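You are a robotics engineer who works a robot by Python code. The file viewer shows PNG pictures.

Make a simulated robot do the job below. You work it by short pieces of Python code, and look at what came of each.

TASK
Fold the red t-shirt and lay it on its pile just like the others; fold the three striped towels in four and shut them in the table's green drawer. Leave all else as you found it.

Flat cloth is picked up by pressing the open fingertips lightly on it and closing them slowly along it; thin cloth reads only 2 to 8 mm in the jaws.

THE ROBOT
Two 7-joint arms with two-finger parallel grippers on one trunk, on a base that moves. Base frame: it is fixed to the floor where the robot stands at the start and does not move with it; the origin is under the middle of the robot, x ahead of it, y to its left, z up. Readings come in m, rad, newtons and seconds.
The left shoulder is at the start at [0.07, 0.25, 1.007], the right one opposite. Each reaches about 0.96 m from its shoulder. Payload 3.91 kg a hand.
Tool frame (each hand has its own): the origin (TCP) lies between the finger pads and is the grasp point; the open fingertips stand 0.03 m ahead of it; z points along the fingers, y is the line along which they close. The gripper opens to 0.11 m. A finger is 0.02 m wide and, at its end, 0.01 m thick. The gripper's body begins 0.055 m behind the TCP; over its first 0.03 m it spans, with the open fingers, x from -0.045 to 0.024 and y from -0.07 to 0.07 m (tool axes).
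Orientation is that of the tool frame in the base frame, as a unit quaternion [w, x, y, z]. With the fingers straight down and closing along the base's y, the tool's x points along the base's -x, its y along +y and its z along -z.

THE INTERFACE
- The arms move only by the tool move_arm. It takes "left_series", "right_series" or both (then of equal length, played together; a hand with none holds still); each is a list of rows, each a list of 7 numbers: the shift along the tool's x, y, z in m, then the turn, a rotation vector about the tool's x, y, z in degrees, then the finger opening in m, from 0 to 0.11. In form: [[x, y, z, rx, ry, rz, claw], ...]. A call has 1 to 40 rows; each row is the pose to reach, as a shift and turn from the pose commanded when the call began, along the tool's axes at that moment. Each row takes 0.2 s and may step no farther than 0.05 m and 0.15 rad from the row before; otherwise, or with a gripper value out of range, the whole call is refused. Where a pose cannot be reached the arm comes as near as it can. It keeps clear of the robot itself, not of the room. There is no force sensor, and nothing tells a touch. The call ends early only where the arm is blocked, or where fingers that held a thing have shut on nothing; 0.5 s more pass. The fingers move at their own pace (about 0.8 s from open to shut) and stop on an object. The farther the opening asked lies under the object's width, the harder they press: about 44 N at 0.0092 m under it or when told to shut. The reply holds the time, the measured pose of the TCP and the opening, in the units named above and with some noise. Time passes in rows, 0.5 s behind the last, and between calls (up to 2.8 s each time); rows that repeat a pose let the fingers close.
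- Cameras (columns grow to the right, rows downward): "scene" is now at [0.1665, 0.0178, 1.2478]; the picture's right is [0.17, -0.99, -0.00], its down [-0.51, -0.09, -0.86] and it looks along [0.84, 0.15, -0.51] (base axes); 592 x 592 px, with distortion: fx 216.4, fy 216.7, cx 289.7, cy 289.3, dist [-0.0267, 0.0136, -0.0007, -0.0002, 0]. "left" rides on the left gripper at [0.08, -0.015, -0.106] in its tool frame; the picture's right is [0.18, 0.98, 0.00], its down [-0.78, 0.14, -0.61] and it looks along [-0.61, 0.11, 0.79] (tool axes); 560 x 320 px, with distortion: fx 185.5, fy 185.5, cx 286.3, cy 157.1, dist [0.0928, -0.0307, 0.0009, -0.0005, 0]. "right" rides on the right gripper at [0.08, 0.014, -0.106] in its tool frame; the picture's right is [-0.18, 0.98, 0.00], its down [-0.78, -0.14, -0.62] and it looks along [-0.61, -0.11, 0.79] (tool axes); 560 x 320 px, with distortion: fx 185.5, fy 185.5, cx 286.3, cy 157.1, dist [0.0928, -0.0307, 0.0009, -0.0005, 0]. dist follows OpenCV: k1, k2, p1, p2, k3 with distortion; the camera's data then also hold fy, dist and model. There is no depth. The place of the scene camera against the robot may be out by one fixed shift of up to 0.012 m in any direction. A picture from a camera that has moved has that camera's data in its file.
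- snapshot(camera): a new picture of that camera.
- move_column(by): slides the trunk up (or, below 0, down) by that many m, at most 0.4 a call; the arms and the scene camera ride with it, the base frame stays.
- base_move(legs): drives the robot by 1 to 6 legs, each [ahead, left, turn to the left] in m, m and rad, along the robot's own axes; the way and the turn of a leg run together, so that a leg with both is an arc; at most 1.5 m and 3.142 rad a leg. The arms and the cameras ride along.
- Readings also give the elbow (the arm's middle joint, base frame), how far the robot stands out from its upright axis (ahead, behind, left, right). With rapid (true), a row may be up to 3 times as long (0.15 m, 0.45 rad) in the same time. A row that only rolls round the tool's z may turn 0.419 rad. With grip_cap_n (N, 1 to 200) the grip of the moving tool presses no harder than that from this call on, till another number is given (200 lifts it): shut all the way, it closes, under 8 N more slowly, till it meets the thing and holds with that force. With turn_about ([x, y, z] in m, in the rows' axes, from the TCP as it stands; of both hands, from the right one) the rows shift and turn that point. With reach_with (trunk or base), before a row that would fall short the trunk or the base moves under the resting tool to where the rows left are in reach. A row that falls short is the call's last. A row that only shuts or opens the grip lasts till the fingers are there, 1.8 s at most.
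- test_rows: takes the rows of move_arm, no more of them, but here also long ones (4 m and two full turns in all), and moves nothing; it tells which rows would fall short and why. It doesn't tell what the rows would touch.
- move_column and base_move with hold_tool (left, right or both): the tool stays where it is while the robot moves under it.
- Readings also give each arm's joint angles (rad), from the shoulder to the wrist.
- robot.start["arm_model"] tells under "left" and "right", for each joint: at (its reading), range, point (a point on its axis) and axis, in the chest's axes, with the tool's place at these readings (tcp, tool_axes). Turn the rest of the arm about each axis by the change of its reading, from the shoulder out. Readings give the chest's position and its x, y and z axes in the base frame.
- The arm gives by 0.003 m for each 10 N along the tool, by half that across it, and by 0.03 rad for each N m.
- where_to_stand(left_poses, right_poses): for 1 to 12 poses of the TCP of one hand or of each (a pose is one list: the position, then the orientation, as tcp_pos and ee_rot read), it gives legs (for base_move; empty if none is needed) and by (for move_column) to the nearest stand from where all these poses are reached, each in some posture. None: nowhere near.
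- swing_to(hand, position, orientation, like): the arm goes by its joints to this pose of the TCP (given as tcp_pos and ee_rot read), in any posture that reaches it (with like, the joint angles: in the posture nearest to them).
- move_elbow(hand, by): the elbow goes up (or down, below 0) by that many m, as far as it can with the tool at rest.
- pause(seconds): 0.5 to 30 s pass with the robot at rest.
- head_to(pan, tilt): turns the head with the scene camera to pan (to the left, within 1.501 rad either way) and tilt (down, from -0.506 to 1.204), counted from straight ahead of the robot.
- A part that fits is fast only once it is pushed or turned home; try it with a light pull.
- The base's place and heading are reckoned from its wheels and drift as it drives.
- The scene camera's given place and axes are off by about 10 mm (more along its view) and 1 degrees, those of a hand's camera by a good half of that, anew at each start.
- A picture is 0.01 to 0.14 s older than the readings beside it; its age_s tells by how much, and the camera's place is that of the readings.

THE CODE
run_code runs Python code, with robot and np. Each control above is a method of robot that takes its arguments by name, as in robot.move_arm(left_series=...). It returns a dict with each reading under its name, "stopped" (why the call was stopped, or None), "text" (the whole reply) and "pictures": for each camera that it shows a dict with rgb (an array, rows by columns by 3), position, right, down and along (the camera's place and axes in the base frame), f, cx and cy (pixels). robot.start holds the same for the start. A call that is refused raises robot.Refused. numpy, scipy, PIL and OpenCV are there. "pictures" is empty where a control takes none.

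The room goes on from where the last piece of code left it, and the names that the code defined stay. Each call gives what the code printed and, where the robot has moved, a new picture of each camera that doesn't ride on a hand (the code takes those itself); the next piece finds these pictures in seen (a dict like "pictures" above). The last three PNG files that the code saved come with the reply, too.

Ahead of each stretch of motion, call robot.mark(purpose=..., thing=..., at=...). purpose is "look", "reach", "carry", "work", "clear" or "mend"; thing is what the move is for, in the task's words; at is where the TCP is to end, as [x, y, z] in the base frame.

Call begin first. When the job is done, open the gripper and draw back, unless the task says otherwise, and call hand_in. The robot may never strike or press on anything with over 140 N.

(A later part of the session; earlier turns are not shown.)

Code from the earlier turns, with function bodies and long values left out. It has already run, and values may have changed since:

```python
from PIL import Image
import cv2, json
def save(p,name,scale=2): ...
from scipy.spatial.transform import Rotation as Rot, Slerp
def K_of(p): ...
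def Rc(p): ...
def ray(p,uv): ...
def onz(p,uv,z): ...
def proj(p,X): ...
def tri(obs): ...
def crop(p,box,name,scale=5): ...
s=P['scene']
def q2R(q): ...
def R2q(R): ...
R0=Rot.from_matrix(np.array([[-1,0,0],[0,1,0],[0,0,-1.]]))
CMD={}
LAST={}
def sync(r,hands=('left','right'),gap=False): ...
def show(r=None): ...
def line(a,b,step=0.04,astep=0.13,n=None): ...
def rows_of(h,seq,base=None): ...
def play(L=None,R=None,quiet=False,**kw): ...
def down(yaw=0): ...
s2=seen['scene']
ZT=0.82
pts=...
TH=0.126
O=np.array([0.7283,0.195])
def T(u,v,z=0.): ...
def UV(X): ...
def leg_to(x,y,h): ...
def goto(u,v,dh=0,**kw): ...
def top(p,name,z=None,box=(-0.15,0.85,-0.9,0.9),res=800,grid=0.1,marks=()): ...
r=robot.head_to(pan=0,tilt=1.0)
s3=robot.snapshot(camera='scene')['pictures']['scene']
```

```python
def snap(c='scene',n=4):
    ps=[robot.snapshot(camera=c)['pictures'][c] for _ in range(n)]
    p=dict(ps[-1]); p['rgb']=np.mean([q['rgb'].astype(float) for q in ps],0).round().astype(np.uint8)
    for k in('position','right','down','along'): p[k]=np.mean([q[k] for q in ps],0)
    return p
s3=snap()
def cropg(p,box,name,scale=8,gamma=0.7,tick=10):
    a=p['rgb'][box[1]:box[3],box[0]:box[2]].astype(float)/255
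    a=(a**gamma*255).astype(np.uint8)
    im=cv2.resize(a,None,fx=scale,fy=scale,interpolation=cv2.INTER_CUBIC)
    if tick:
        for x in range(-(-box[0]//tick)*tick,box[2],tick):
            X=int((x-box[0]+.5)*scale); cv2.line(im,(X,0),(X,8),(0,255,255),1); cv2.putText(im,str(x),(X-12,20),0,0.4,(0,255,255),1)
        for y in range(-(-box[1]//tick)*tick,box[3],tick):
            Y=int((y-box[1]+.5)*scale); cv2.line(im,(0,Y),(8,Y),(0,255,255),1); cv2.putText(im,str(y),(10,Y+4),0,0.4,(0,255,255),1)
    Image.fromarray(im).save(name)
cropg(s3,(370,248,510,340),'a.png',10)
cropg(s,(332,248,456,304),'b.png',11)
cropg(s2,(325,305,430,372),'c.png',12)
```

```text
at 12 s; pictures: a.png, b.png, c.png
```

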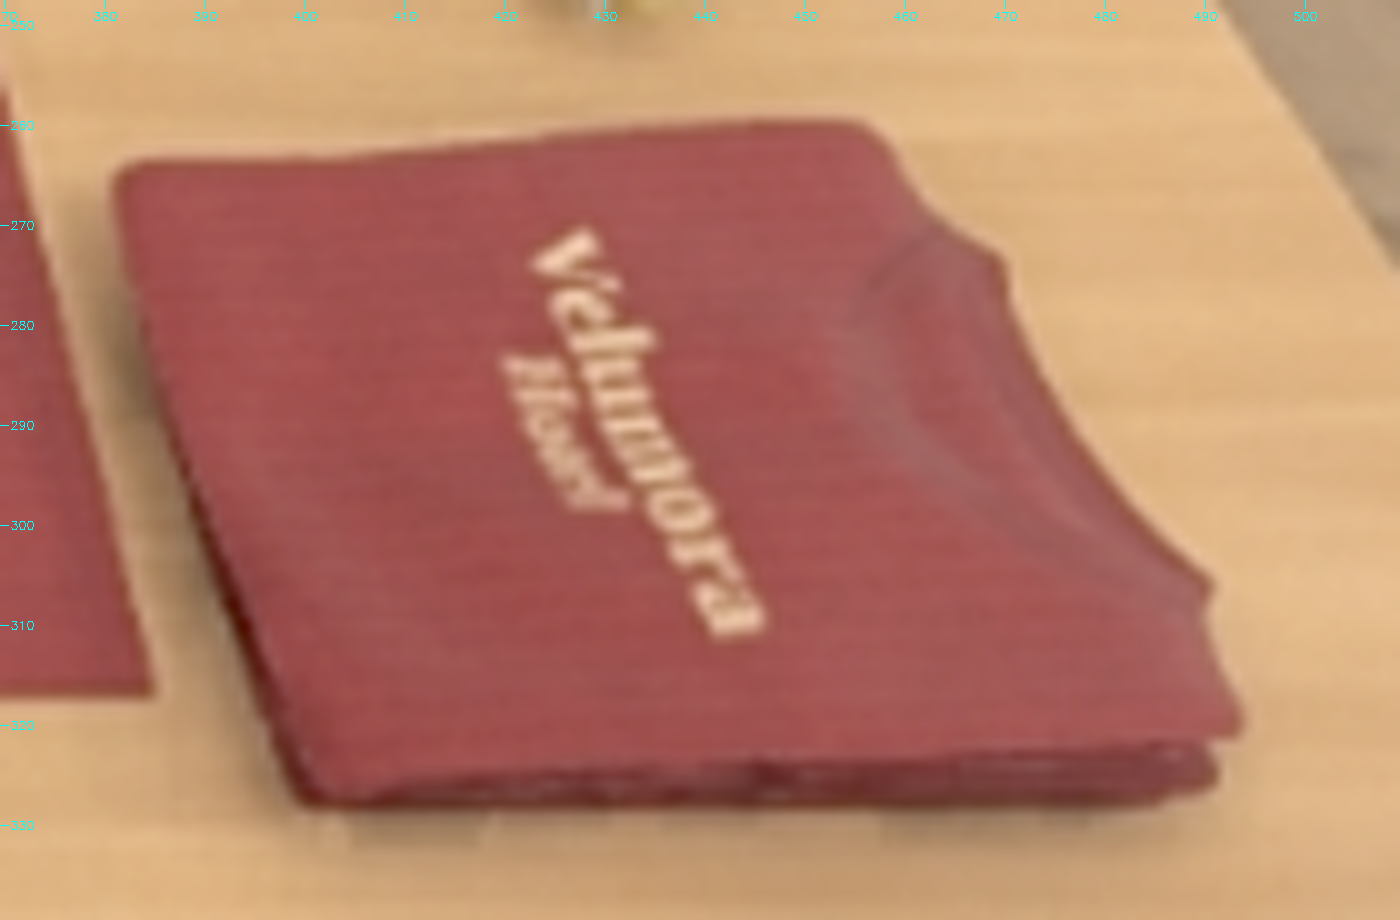

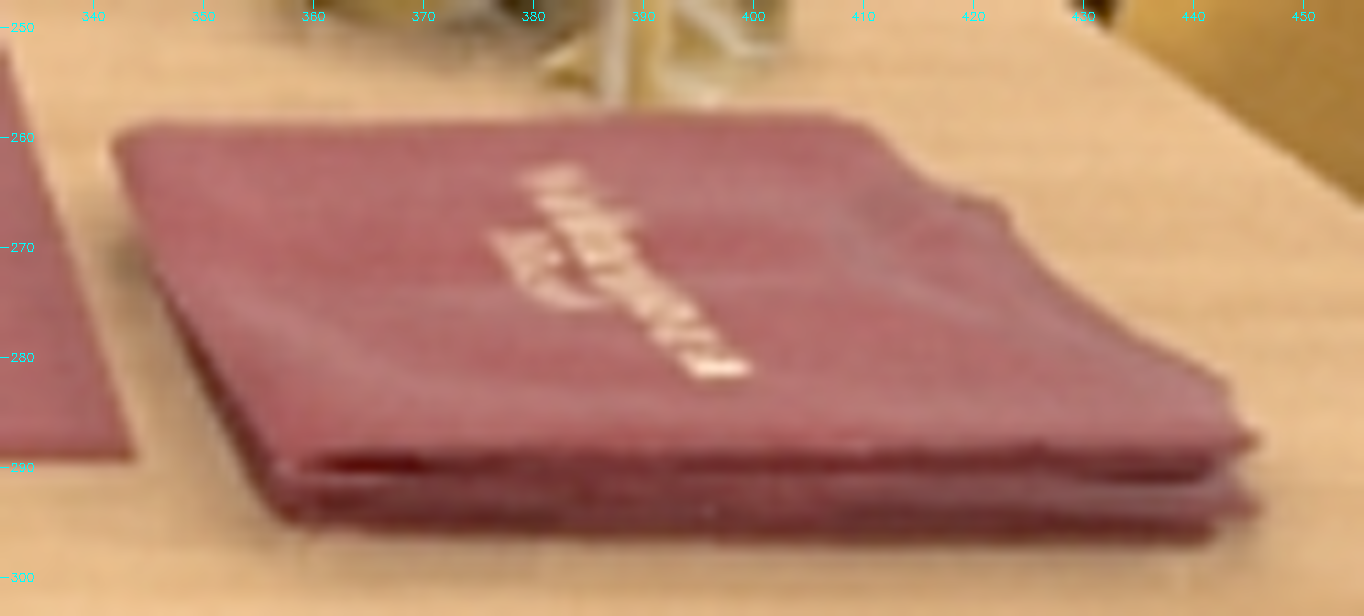

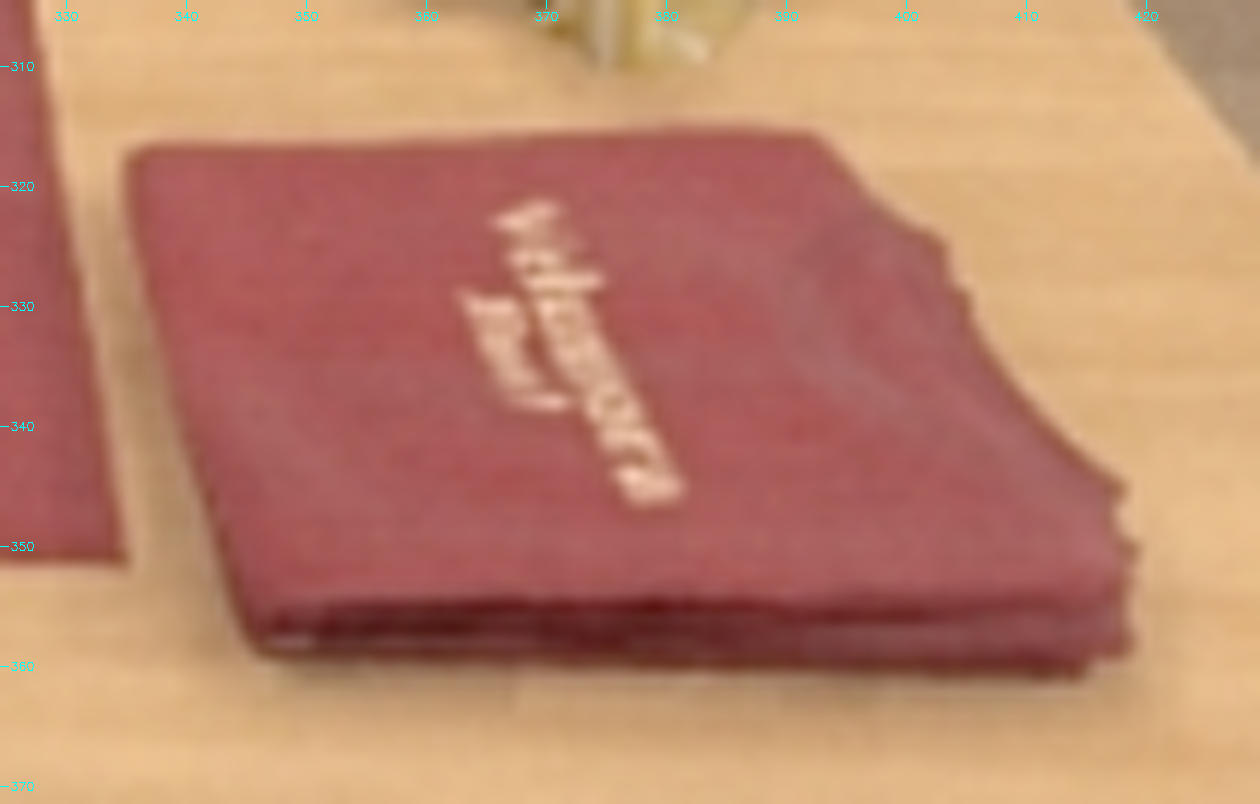

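```python
def t3(*o):
    X,e=tri(o); print(UV(X),e)
t3((s,(342.3,259.5)),(s2,(335.3,317.2)),(s3,(381.3,264.3)))
t3((s,(410,259)),(s2,(392.8,315.8)),(s3,(456.5,260.3)))
t3((s,(446,287.5)),(s2,(419,350.5)),(s3,(493.5,320.5)))
t3((s,(423,266.7)),(s2,(403,324.5)),(s3,(469.7,273.5)))
t3((s,(443,282.5)),(s2,(418,345)),(s3,(490.7,306)))
t3((s,(397,281)),(s2,(379,345.3)),(s3,(443,309.5)))
t3((s,(357,294.5)),(s2,(346,359)),(s3,(399.5,328)))
t3((s,(442,296.5)),(s2,(415,360.7)),(s3,(486,328)))
print('hem'); t3((s,(343.8,289.3)),(s2,(335.2,351.7)),(s3,(385,317.2)))
top(s3,'a.png',z=0.857,box=(0,0.5,-0.8,-0.2),res=1800,grid=0.05)
top(s3,'b.png',box=(-0.05,0.8,-0.35,0.5),res=1300,grid=0.05)
```

```text
[ 0.3579 -0.3079  0.8491] [array([0.1, 0.4]), array([-0.3, -0.5]), array([0.2, 0.3])]
[ 0.3824 -0.6274  0.848 ] [array([-0.2,  0.2]), array([ 0. , -0.3]), array([0.2, 0.2])]
[ 0.1135 -0.6417  0.8552] [array([ 0.2, -0.6]), array([-0.5,  1.4]), array([ 0.7, -1.1])]
[ 0.3222 -0.6623  0.8377] [array([-0.3,  0.1]), array([ 0.1, -0.3]), array([-0. ,  0.2])]
[ 0.173  -0.6701  0.8402] [array([0.4, 0.1]), array([-0.2, -0.4]), array([-0.3,  0.2])]
[ 0.1515 -0.4796  0.8536] [array([0.1, 0.3]), array([-0.2, -0.4]), array([0.1, 0.2])]
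[ 0.0932 -0.3216  0.8249] [array([0.3, 0.6]), array([-0.5, -0.8]), array([0.3, 0.4])]
[ 0.093  -0.626   0.8253] [array([0.1, 0.3]), array([-0. , -0.6]), array([-0.1,  0.4])]
hem
[ 0.1366 -0.2812  0.821 ] [array([0.2, 0.4]), array([-0.3, -0.5]), array([0.1, 0.3])]
at 12 s; pictures: a.png, b.png
```

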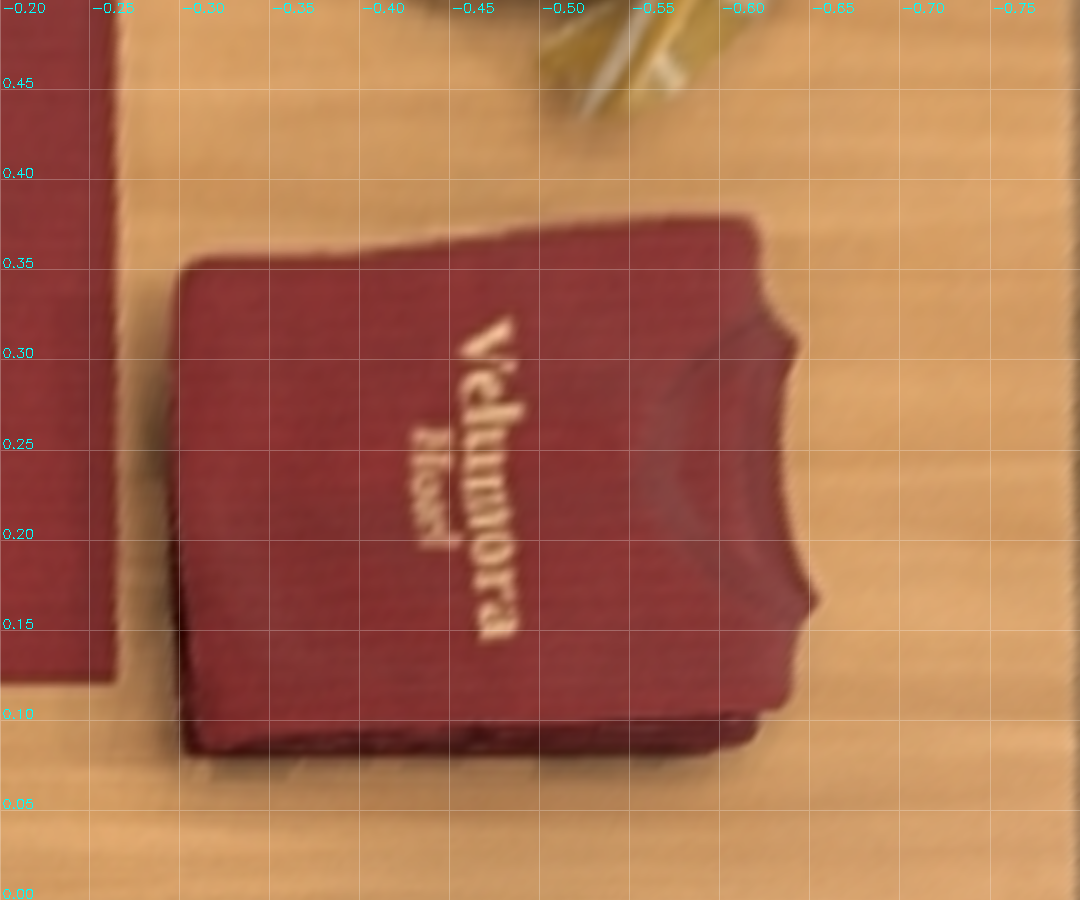

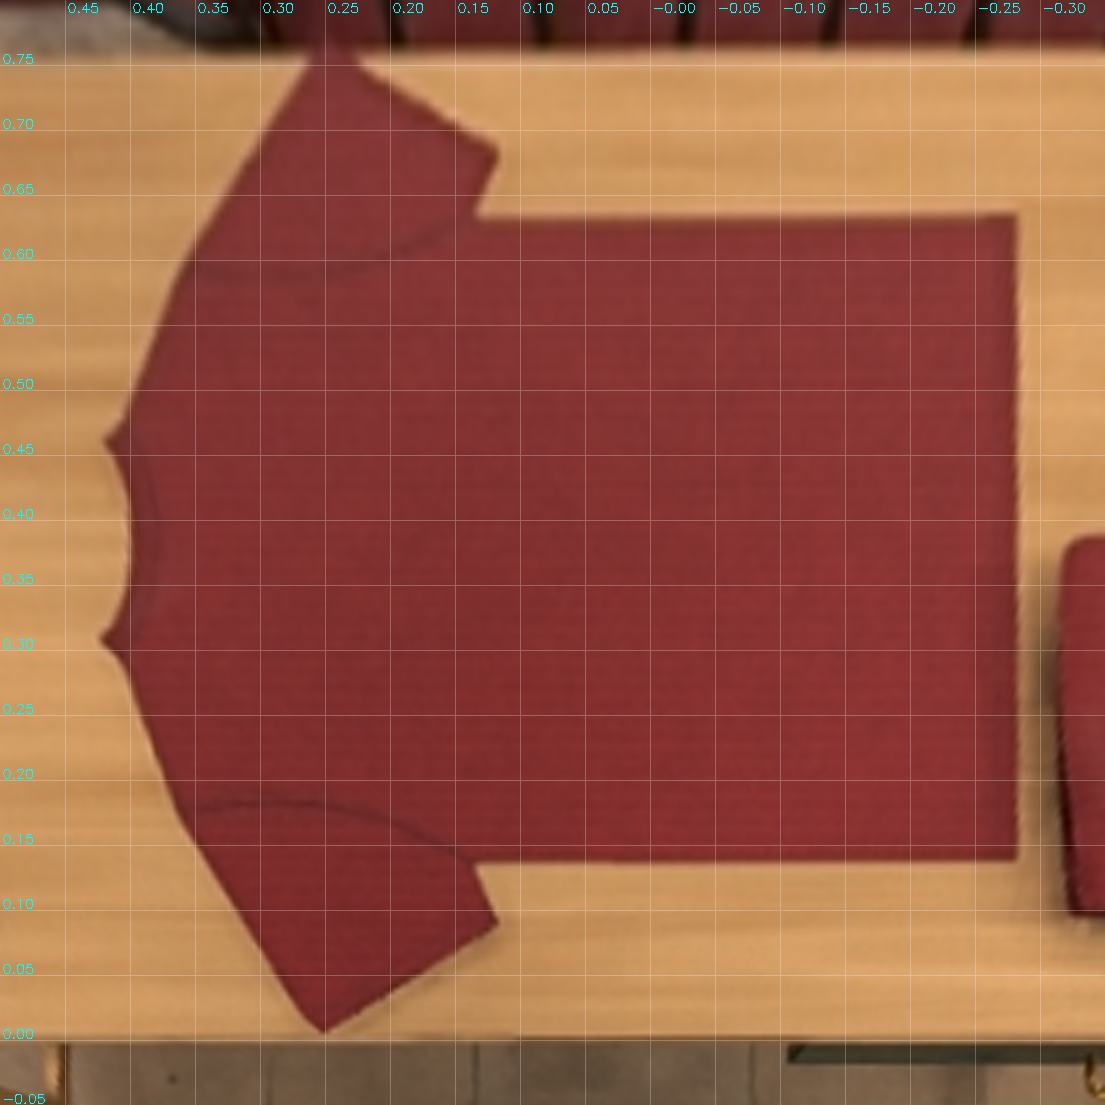

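```python
AM=robot.start['arm_model']
def fk(h,q):
    m=AM[h]; Rm=np.eye(3); t=np.zeros(3); pts=[]
    for i in range(7):
        a=np.array(m['axis'][i]); a=a/np.linalg.norm(a); p=np.array(m['point'][i])
        pts.append(Rm@p+t)
        Ri=Rot.from_rotvec(a*(q[i]-m['at'][i])).as_matrix()
        t=Rm@(p-Ri@p)+t; Rm=Rm@Ri
    return Rm@np.array(m['tcp'])+t, Rm@np.array(m['tool_axes']).T, np.array(pts)
def chest(r=None):
    r=r or LAST; return np.array(r['chest position']),np.array(r['chest axes']).T
for h in('left','right'):
    p,Rm,pts=fk(h,LAST[h+'_joint angles']); c,A=chest()
    print(c+A@p,LAST[h+'_tcp_pos'],c+A@pts[3],LAST[h+'_elbow'])
    print('max wrist reach',max(np.linalg.norm(fk(h,[1,1,0,e,0,0,0])[2][5]-pts[1]) for e in np.linspace(0.035,1,20)),'min',np.linalg.norm(fk(h,[1,1,0,2.513,0,0,0])[2][5]-pts[1]))
def ori(yaw=0,tu=0,tv=0):
    # yaw about vertical (deg, from table axes); then tilt so that the fingers point toward +u (tu) / +v (tv)
    return Rot.from_euler('z',TH)*Rot.from_rotvec(np.radians([tv,-tu,0]))*Rot.from_euler('z',np.radians(yaw))*R0
def test(L=None,R=None):
    r=robot.test_rows(**{h+'_series':rows_of(h,s_) for h,s_ in(('left',L),('right',R)) if s_}); print(r['text']); return r
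r=test(L=[(T(0.05,0.245,1.0),ori(-90),0.05)],R=[(T(0.16,-0.255,1.0),ori(90),0.05)])
print({k:v for k,v in r.items() if k not in('text',)})
P3={c:snap(c,2) for c in('left','right')}
save(P3['left'],'a.png'); save(P3['right'],'b.png')
```

```text
[0.7376 0.765  1.2803] [0.7412, 0.7649, 1.2796] [0.4048 0.8719 1.346 ] [0.4049, 0.8701, 1.3471]
max wrist reach 0.7709727228282289 min 0.2776161788076052
[ 1.0084 -0.1366  1.2676] [1.0122, -0.1368, 1.2649] [ 0.7114 -0.3512  1.4004] [0.712, -0.3531, 1.4001]
max wrist reach 0.7709736069524894 min 0.27737436761523293
every row is in reach
{'stopped': None, 'every row is in reach': '', 'pictures': {}}
at 12 s; pictures: scene, a.png, b.png
```

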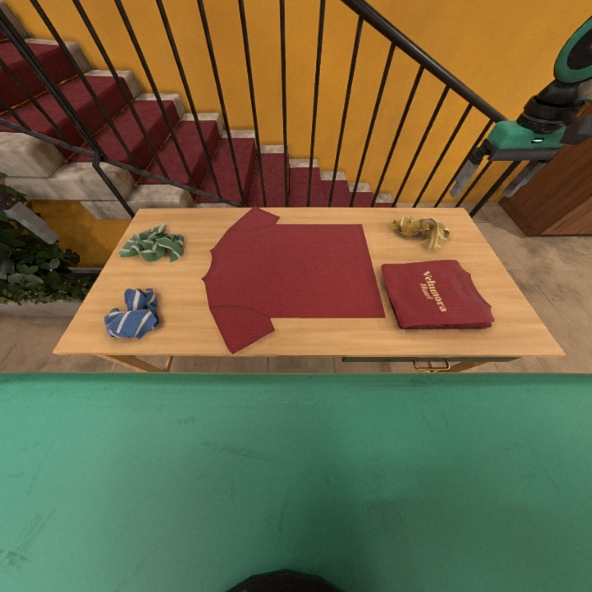

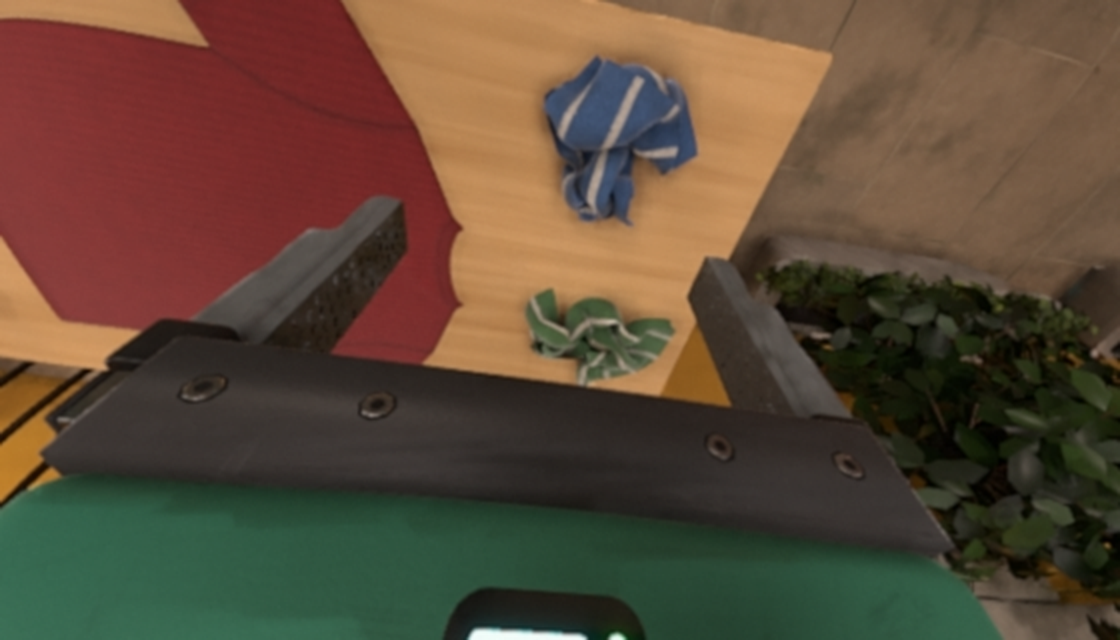

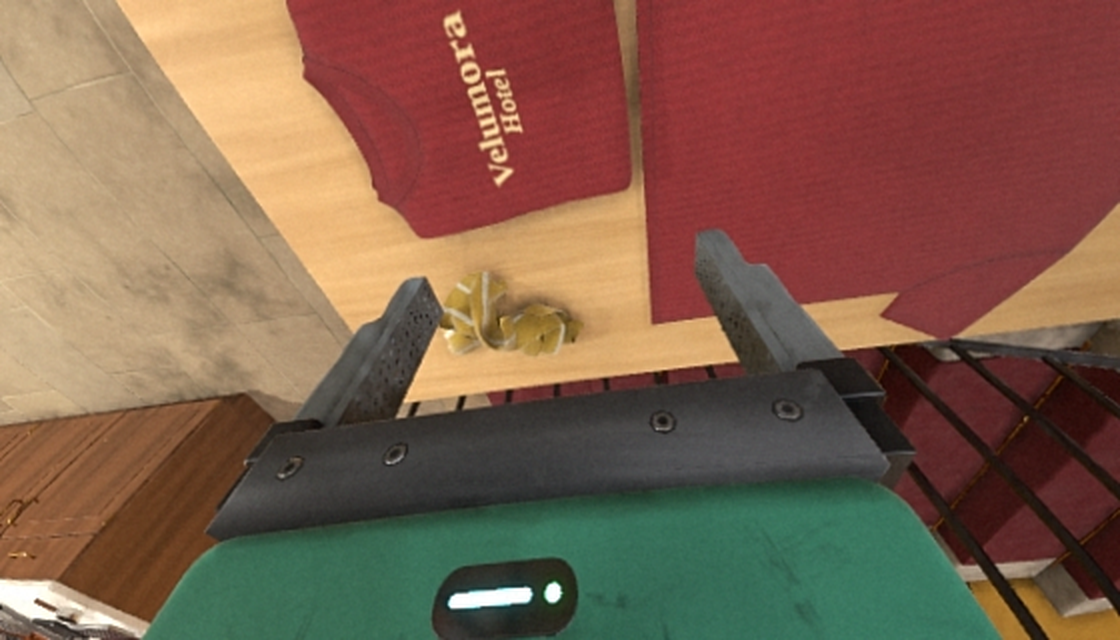

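```python
L_,R_=P3['left'],P3['right']
for nm,p,uv,uvs in[('pit_n',L_,(104,23.3),(271,317.5)),('col_n',L_,(231.5,114),(201.5,278)),('col_f',L_,(231.5,152),(209.5,249.5)),('fl',L_,(416,27),(53,353)),('hem_f',L_,(31,159),(362,224.5)),
   ('hem_f',R_,(325.5,161.7),(362,224.5)),('pit_f',R_,(448,146.3),(276,224.3)),('slf2',R_,(440,157.3),(280,217))]:
    print(nm,UV(onz(p,uv,ZT)[0]),UV(onz(s3,uvs,ZT)[0]))
top(L_,'a.png'); top(R_,'b.png')
```

```text
pit_n [0.1191 0.1324 0.82  ] [0.1359 0.1306 0.82  ]
col_n [0.2962 0.4213 0.82  ] [0.309  0.4209 0.82  ]
col_f [0.4515 0.4202 0.82  ] [0.4636 0.42   0.82  ]
fl [-0.007   0.8645  0.82  ] [0.0025 0.8467 0.82  ]
hem_f [ 0.6088 -0.2827  0.82  ] [ 0.6291 -0.2847  0.82  ]
hem_f [ 0.634  -0.2875  0.82  ] [ 0.6291 -0.2847  0.82  ]
pit_f [0.6363 0.1233 0.82  ] [0.6277 0.1315 0.82  ]
slf2 [0.6832 0.1125 0.82  ] [0.681  0.1137 0.82  ]
at 12 s; pictures: a.png, b.png
```

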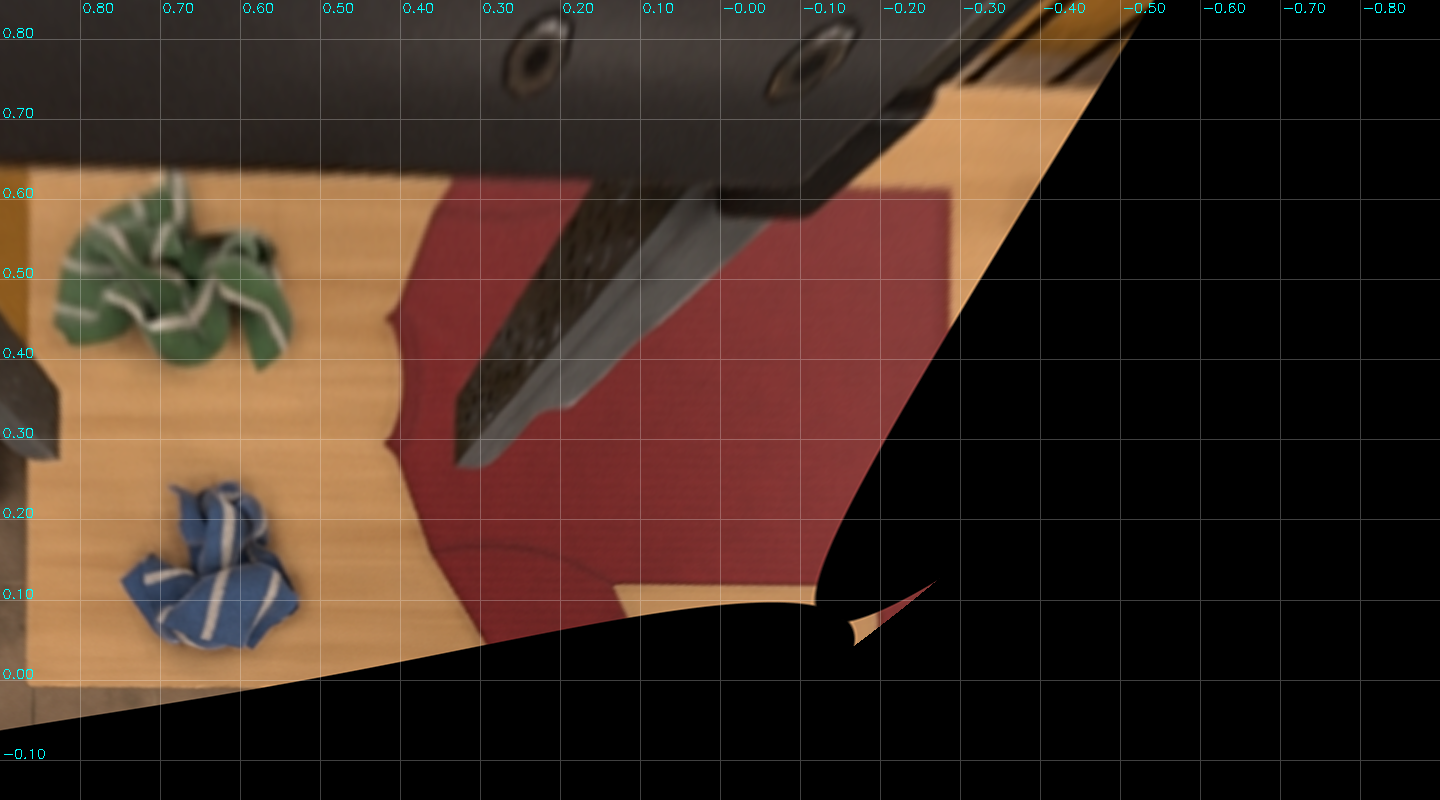

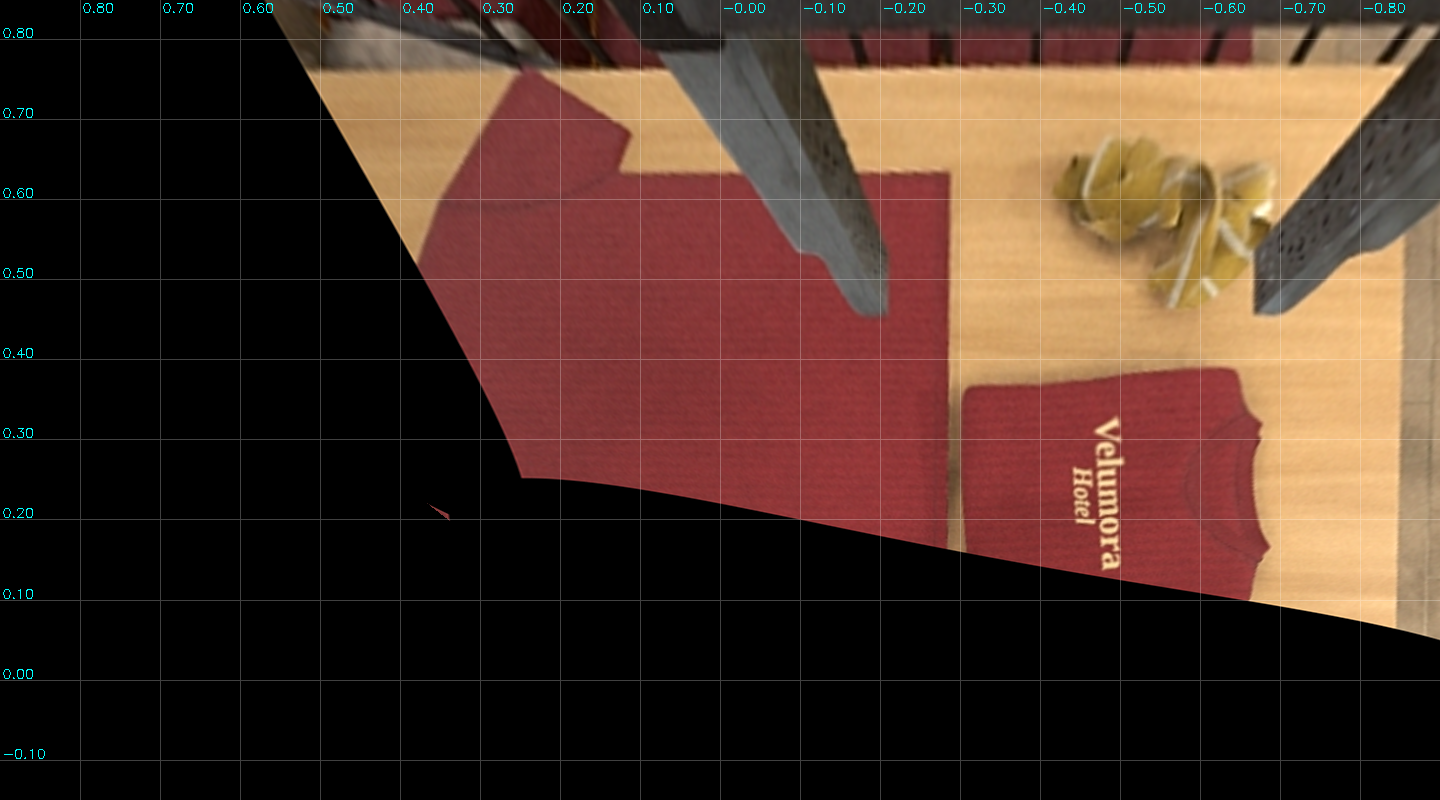

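```python
def Z(h): return ZT+0.03+h      # TCP height for fingertips h above the table (fingers down)
def ease(a,b,step=0.045,astep=0.14,n=None): return line(a,b,step,astep,n)
def nrows(a,b,step=0.045,astep=0.14): return len(line(a,b,step,astep))
def both(Lw=None,Rw=None,step=0.045,astep=0.14):
    # waypoint lists -> synchronised row lists
    cur={h:CMD[h] for h in('left','right')}; out={'left':[],'right':[]}
    W={h:w for h,w in(('left',Lw),('right',Rw)) if w}
    for i in range(max(len(w) for w in W.values())):
        st=step[i] if isinstance(step,(list,tuple)) else step
        tg={h:W[h][min(i,len(W[h])-1)] for h in W}
        n=max(nrows(cur[h],tg[h],st,astep) for h in W)
        for h in W: out[h]+=line(cur[h],tg[h],n=n); cur[h]=tg[h]
    return out['left'] or None,out['right'] or None
def go(Lw=None,Rw=None,step=0.045,astep=0.14,dry=False,**kw):
    L,R=both(Lw,Rw,step,astep)
    if dry:
        k=max(1,int(np.ceil(len(L or R)/39)))
        return test(L and L[::-1][::k][::-1],R and R[::-1][::k][::-1])
    return play(L,R,**kw)
robot.mark(purpose='reach',thing='red t-shirt',at=T(0.05,0.245,Z(0.06)).tolist())
r=robot.move_column(by=-0.17); sync(r)
WL=[(T(0.05,0.245,Z(0.06)),ori(-90),0.045)]; WR=[(T(0.165,-0.258,Z(0.06)),ori(90),0.045)]
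r=go(WL,WR,dry=True)
if 'every row' in r['text']:
    go(WL,WR)
    P4={c:snap(c,2) for c in('left','right','scene')}
    save(P4['left'],'a.png'); save(P4['right'],'b.png')
```

```text
every row is in reach
left [0.7462 0.4447 0.909 ] cmd [0.7471 0.4443 0.91  ] gap 0.045 roterr 0.4 elbow [0.6482, 0.801, 1.1291] q [1.429, 0.894, -1.648, 2.375, 1.374, -1.51, -0.084]
right [ 0.9239 -0.0406  0.9092] cmd [ 0.9244 -0.0402  0.91  ] gap 0.045 roterr 0.2 elbow [0.7269, -0.348, 1.176] q [1.639, 1.112, -1.84, 2.042, 1.503, -1.372, -0.634]
t 17.7 base [0.3883, 0.2149, 0.127] chest [0.392, 0.2137, 1.1675] stopped None
at 18 s; pictures: scene, a.png, b.png
```

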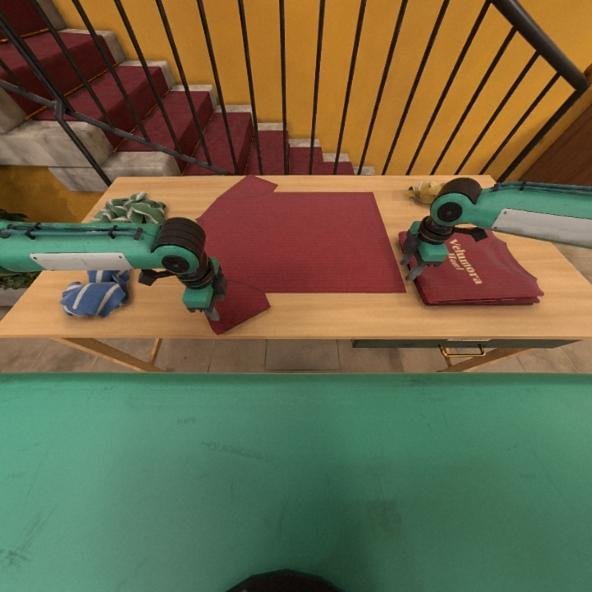

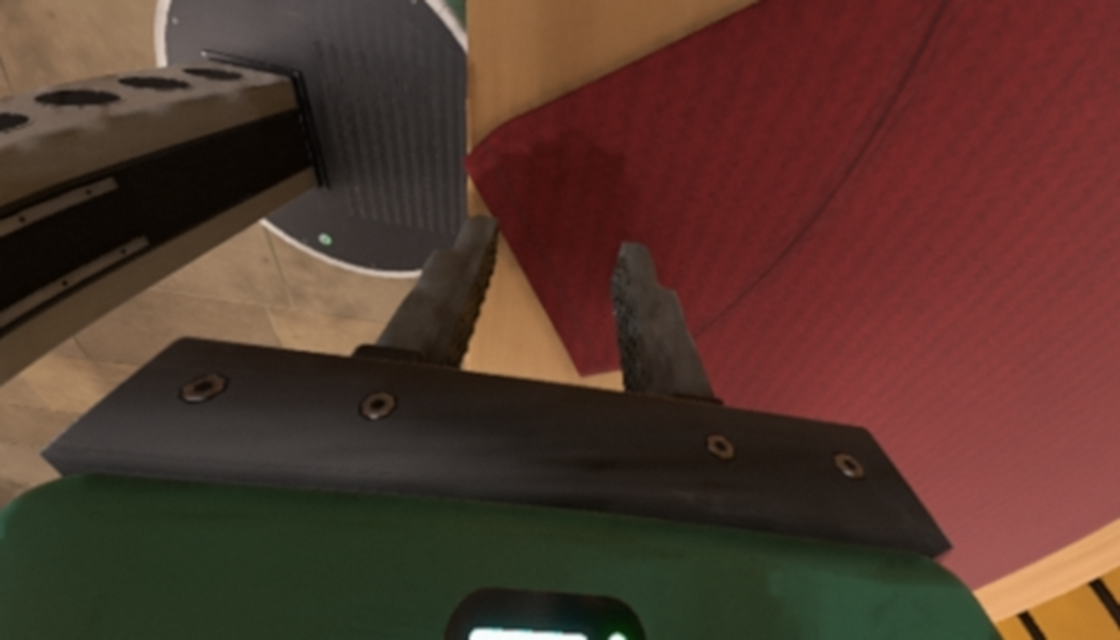

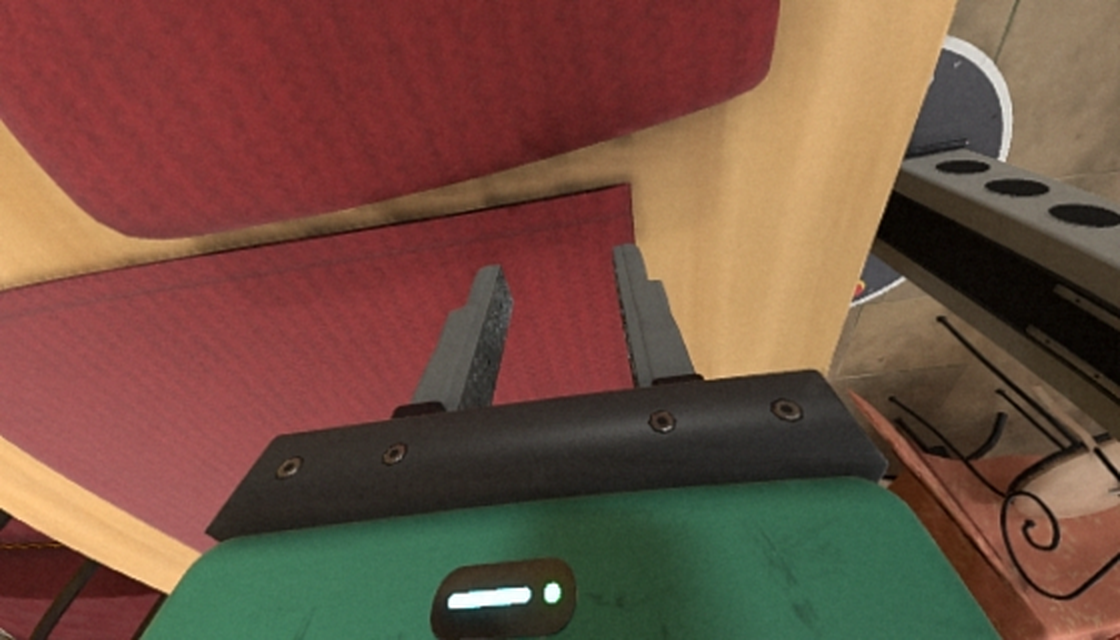

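```python
L4,R4,S4=P4['left'],P4['right'],P4['scene']
print('chair foot',UV(onz(s2,[(20,535),(0,538)],0)))
print('column',UV(onz(L4,[(149,38),(160,92),(103,27),(80,20)],0.3)))
print('pit',UV(onz(L4,[(232.5,80),(291,187.5)],ZT)),'hem',UV(onz(R4,[(314.7,92)],ZT)))
t3((L4,(232.5,80)),(S4,(217.5,333.5)),(s3,(233,353.5)))
t3((L4,(291,187.5)),(S4,(271,306.5)),(s3,(275,330)))
t3((R4,(314.7,92)),(S4,(406,292)),(s3,(385,317.2)))
# fingertip check
for h,p in(('left',L4),('right',R4)):
    c,Rt=np.array(LAST[h+'_tcp_pos']),q2R(LAST[h+'_ee_rot'])
    pts=[c+Rt.apply([x,y,0.03]) for x in(0.01,-0.01) for y in(-0.0325,-0.0225,0.0225,0.0325)]
    print(proj(p,pts).round(1).tolist())
    print(proj(S4,pts).round(1).tolist())
cropg(L4,(200,60,360,200),'a.png',7); cropg(R4,(200,60,360,200),'b.png',7); cropg(S4,(170,215,460,340),'c.png',5)
```

```text
chair foot [[-0.3257  1.2186  0.    ]
 [-0.3314  1.2997  0.    ]]
column [[-0.375   0.171   0.3   ]
 [-0.3835 -0.      0.3   ]
 [-0.5011  0.1744  0.3   ]
 [-0.561   0.1811  0.3   ]]
pit [[-0.0077  0.2624  0.82  ]
 [ 0.0785  0.1208  0.82  ]] hem [[ 0.1318 -0.267   0.82  ]]
[0.0019 0.2543 0.8223] [array([ 9.4, 10.9]), array([-1.4,  2.4]), array([-1.8,  0.9])]
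[0.0857 0.1155 0.8193] [array([4. , 2.6]), array([-0.1,  1.6]), array([-0.4,  0.8])]
[ 0.1318 -0.2734  0.8344] [array([ 1.2, -1.4]), array([ 0.1, -0.3]), array([-0.4, -0.1])]
[[247.6, 117.0], [260.4, 119.2], [315.2, 128.0], [327.0, 129.8], [246.5, 138.4], [258.3, 140.1], [309.1, 147.6], [320.0, 149.2]]
[[209.8, 321.8], [210.7, 318.0], [214.2, 301.9], [214.9, 298.5], [218.1, 321.9], [218.8, 318.1], [222.0, 302.0], [222.6, 298.6]]
[[244.4, 129.7], [256.2, 127.9], [310.9, 118.7], [323.7, 116.6], [251.6, 149.2], [262.5, 147.5], [313.2, 139.7], [325.0, 137.9]]
[[405.0, 264.2], [405.9, 267.0], [410.6, 279.9], [411.7, 283.0], [398.1, 264.2], [399.0, 266.9], [403.4, 279.9], [404.4, 282.9]]
at 18 s; pictures: a.png, b.png, c.png
```

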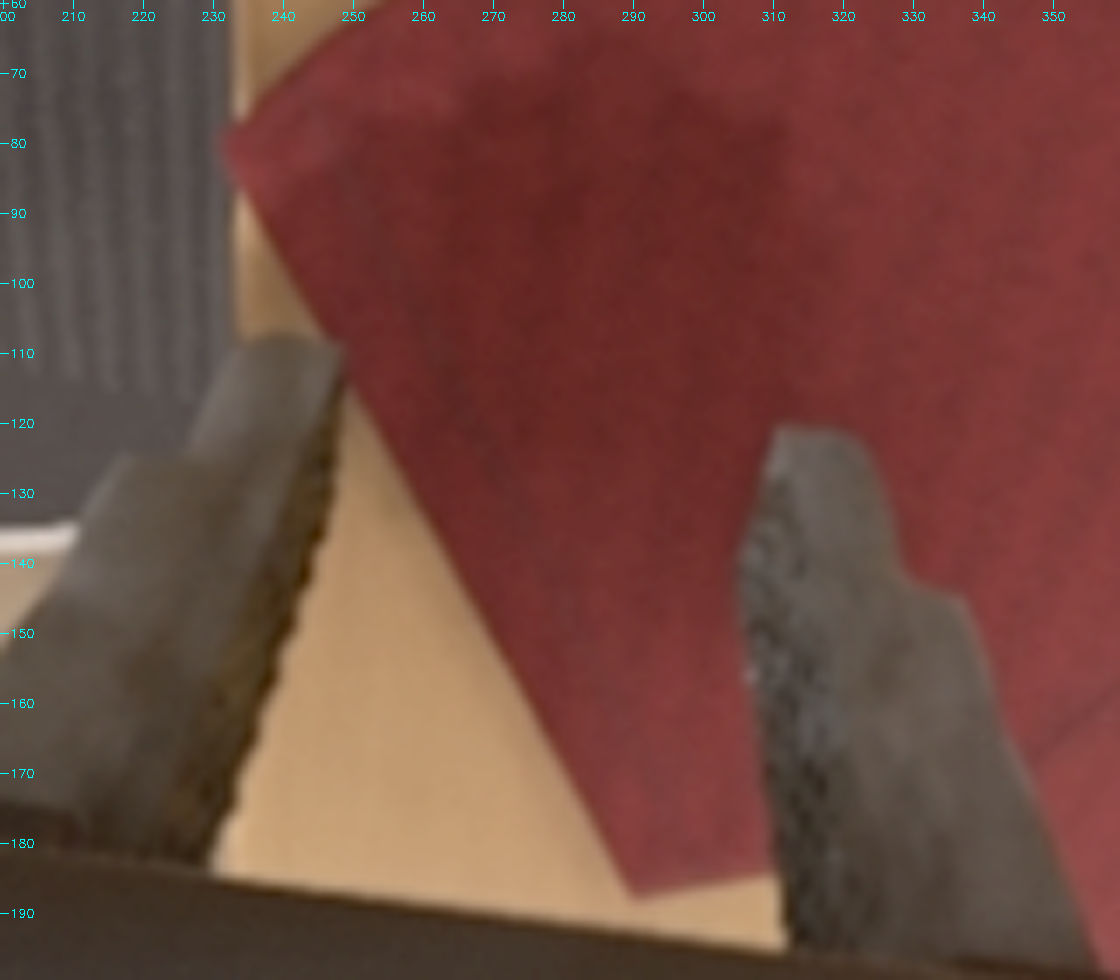

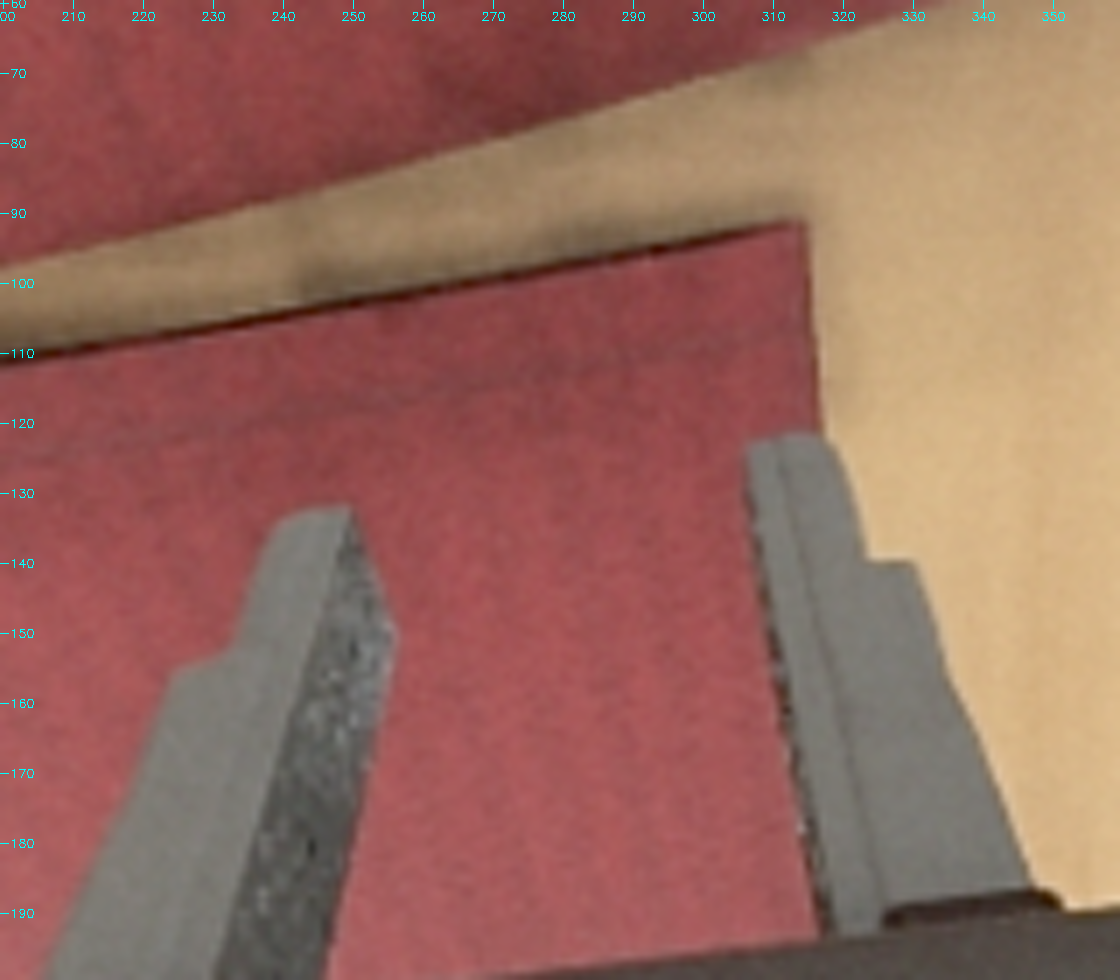

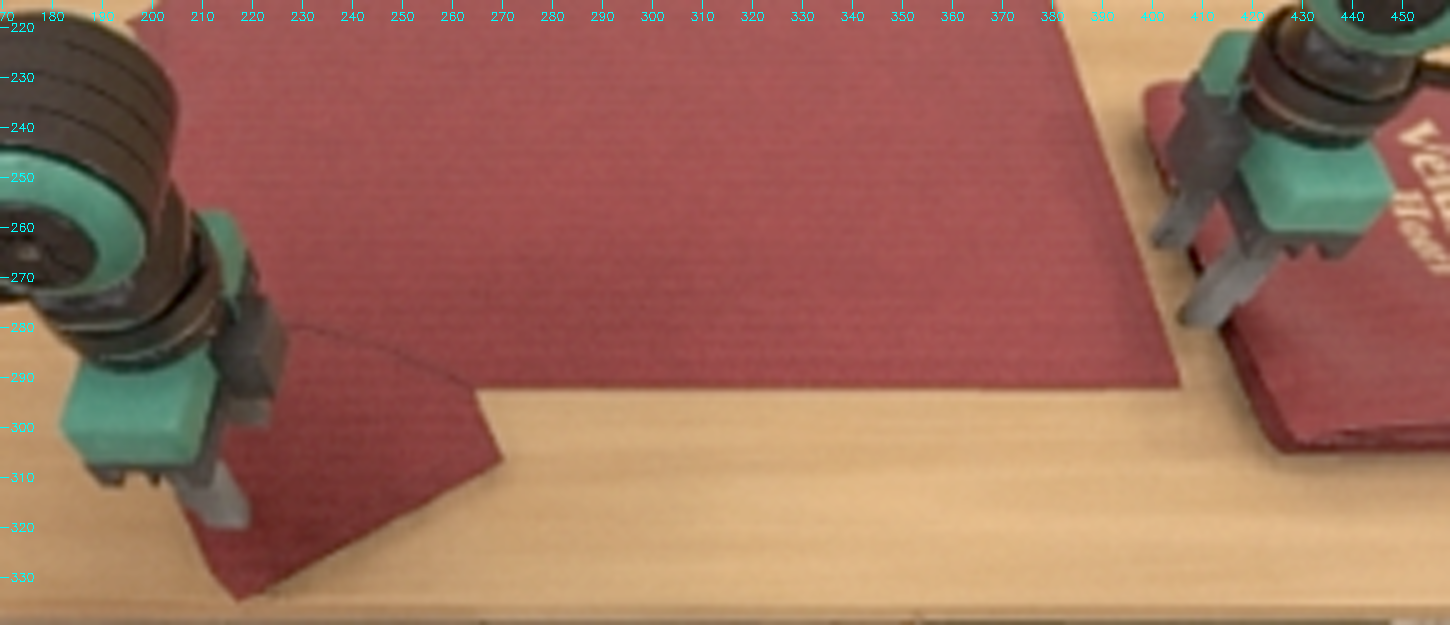

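```python
def sub(p,uv,w=3):
    rgb=p['rgb'].astype(np.float32); g=rgb[...,1].copy()
    c=np.array([[uv]],np.float32); cv2.cornerSubPix(g,c,(w,w),(-1,-1),(3,50,1e-3)); c=c[0,0]
    return c if np.linalg.norm(c-uv)<2.5 else np.array(uv,float)
OBS={'s':(s,'scene',dict(D=(343.8,289.3),E=(330.5,246),B=(237.5,294.5))),
's2':(s2,'scene',dict(B=(248,357),C=(246.5,350),D=(335.2,351.7),E=(326,295),G=(266.5,289.5),A=(212.5,371.5))),
's3':(s3,'scene',dict(A=(233,353.5),B=(275,330),C=(271,317.5),D=(385,317.2),E=(362,224.5),F=(276,224.3),G=(280,217),H=(201.5,278),I=(209.5,249.5),FL=(53,353.5))),
'S4':(S4,'scene',dict(A=(217.3,335),B=(270.2,306.7),C=(264.5,292.5),D=(406,292.3),E=(373,192.5),F=(273,192),G=(278,185))),
'L3':(L_,'left',dict(C=(104,23.3),H=(231.5,114),I=(231.5,152),FL=(416,27),E=(31,159))),
'R3':(R_,'right',dict(E=(325.5,161.7),F=(448,146.3),G=(440,157.3))),
'L4':(L4,'left',dict(A=(230.5,80),B=(290,188))),
'R4':(R4,'right',dict(D=(314.7,91)))}
for k,(p,c,d) in OBS.items():
    for n in d:
        if n not in 'AHI': d[n]=sub(p,np.array(d[n],float))
    print(k,{n:np.round(v,1).tolist() for n,v in d.items()})
cropg(L_,(170,85,390,175),'a.png',6); cropg(R_,(180,100,400,190),'b.png',6)
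```

```text
s {'D': [344.20001220703125, 289.5], 'E': [329.6000061035156, 245.60000610351562], 'B': [238.1999969482422, 294.29998779296875]}
s2 {'B': [248.0, 356.5], 'C': [246.0, 349.5], 'D': [335.1000061035156, 351.8999938964844], 'E': [325.29998779296875, 294.3999938964844], 'G': [266.5, 289.5], 'A': [212.5, 371.5]}
s3 {'A': [233.0, 353.5], 'B': [274.6000061035156, 329.20001220703125], 'C': [269.70001220703125, 318.1000061035156], 'D': [385.0, 317.3999938964844], 'E': [361.1000061035156, 223.5], 'F': [275.3999938964844, 223.39999389648438], 'G': [279.70001220703125, 216.60000610351562], 'H': [201.5, 278.0], 'I': [209.5, 249.5], 'FL': [51.70000076293945, 352.29998779296875]}
S4 {'A': [217.3, 335.0], 'B': [270.5, 306.1000061035156], 'C': [264.70001220703125, 292.70001220703125], 'D': [405.70001220703125, 292.3999938964844], 'E': [372.1000061035156, 191.39999389648438], 'F': [272.8999938964844, 191.3000030517578], 'G': [277.79998779296875, 184.1999969482422]}
L3 {'C': [104.0999984741211, 22.600000381469727], 'H': [231.5, 114.0], 'I': [231.5, 152.0], 'FL': [415.6000061035156, 26.700000762939453], 'E': [30.600000381469727, 159.89999389648438]}
R3 {'E': [325.70001220703125, 162.10000610351562], 'F': [449.1000061035156, 146.1999969482422], 'G': [439.1000061035156, 157.5]}
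L4 {'A': [230.5, 80.0], 'B': [290.0, 188.0]}
R4 {'D': [315.5, 91.80000305175781]}
at 18 s; pictures: a.png, b.png
```

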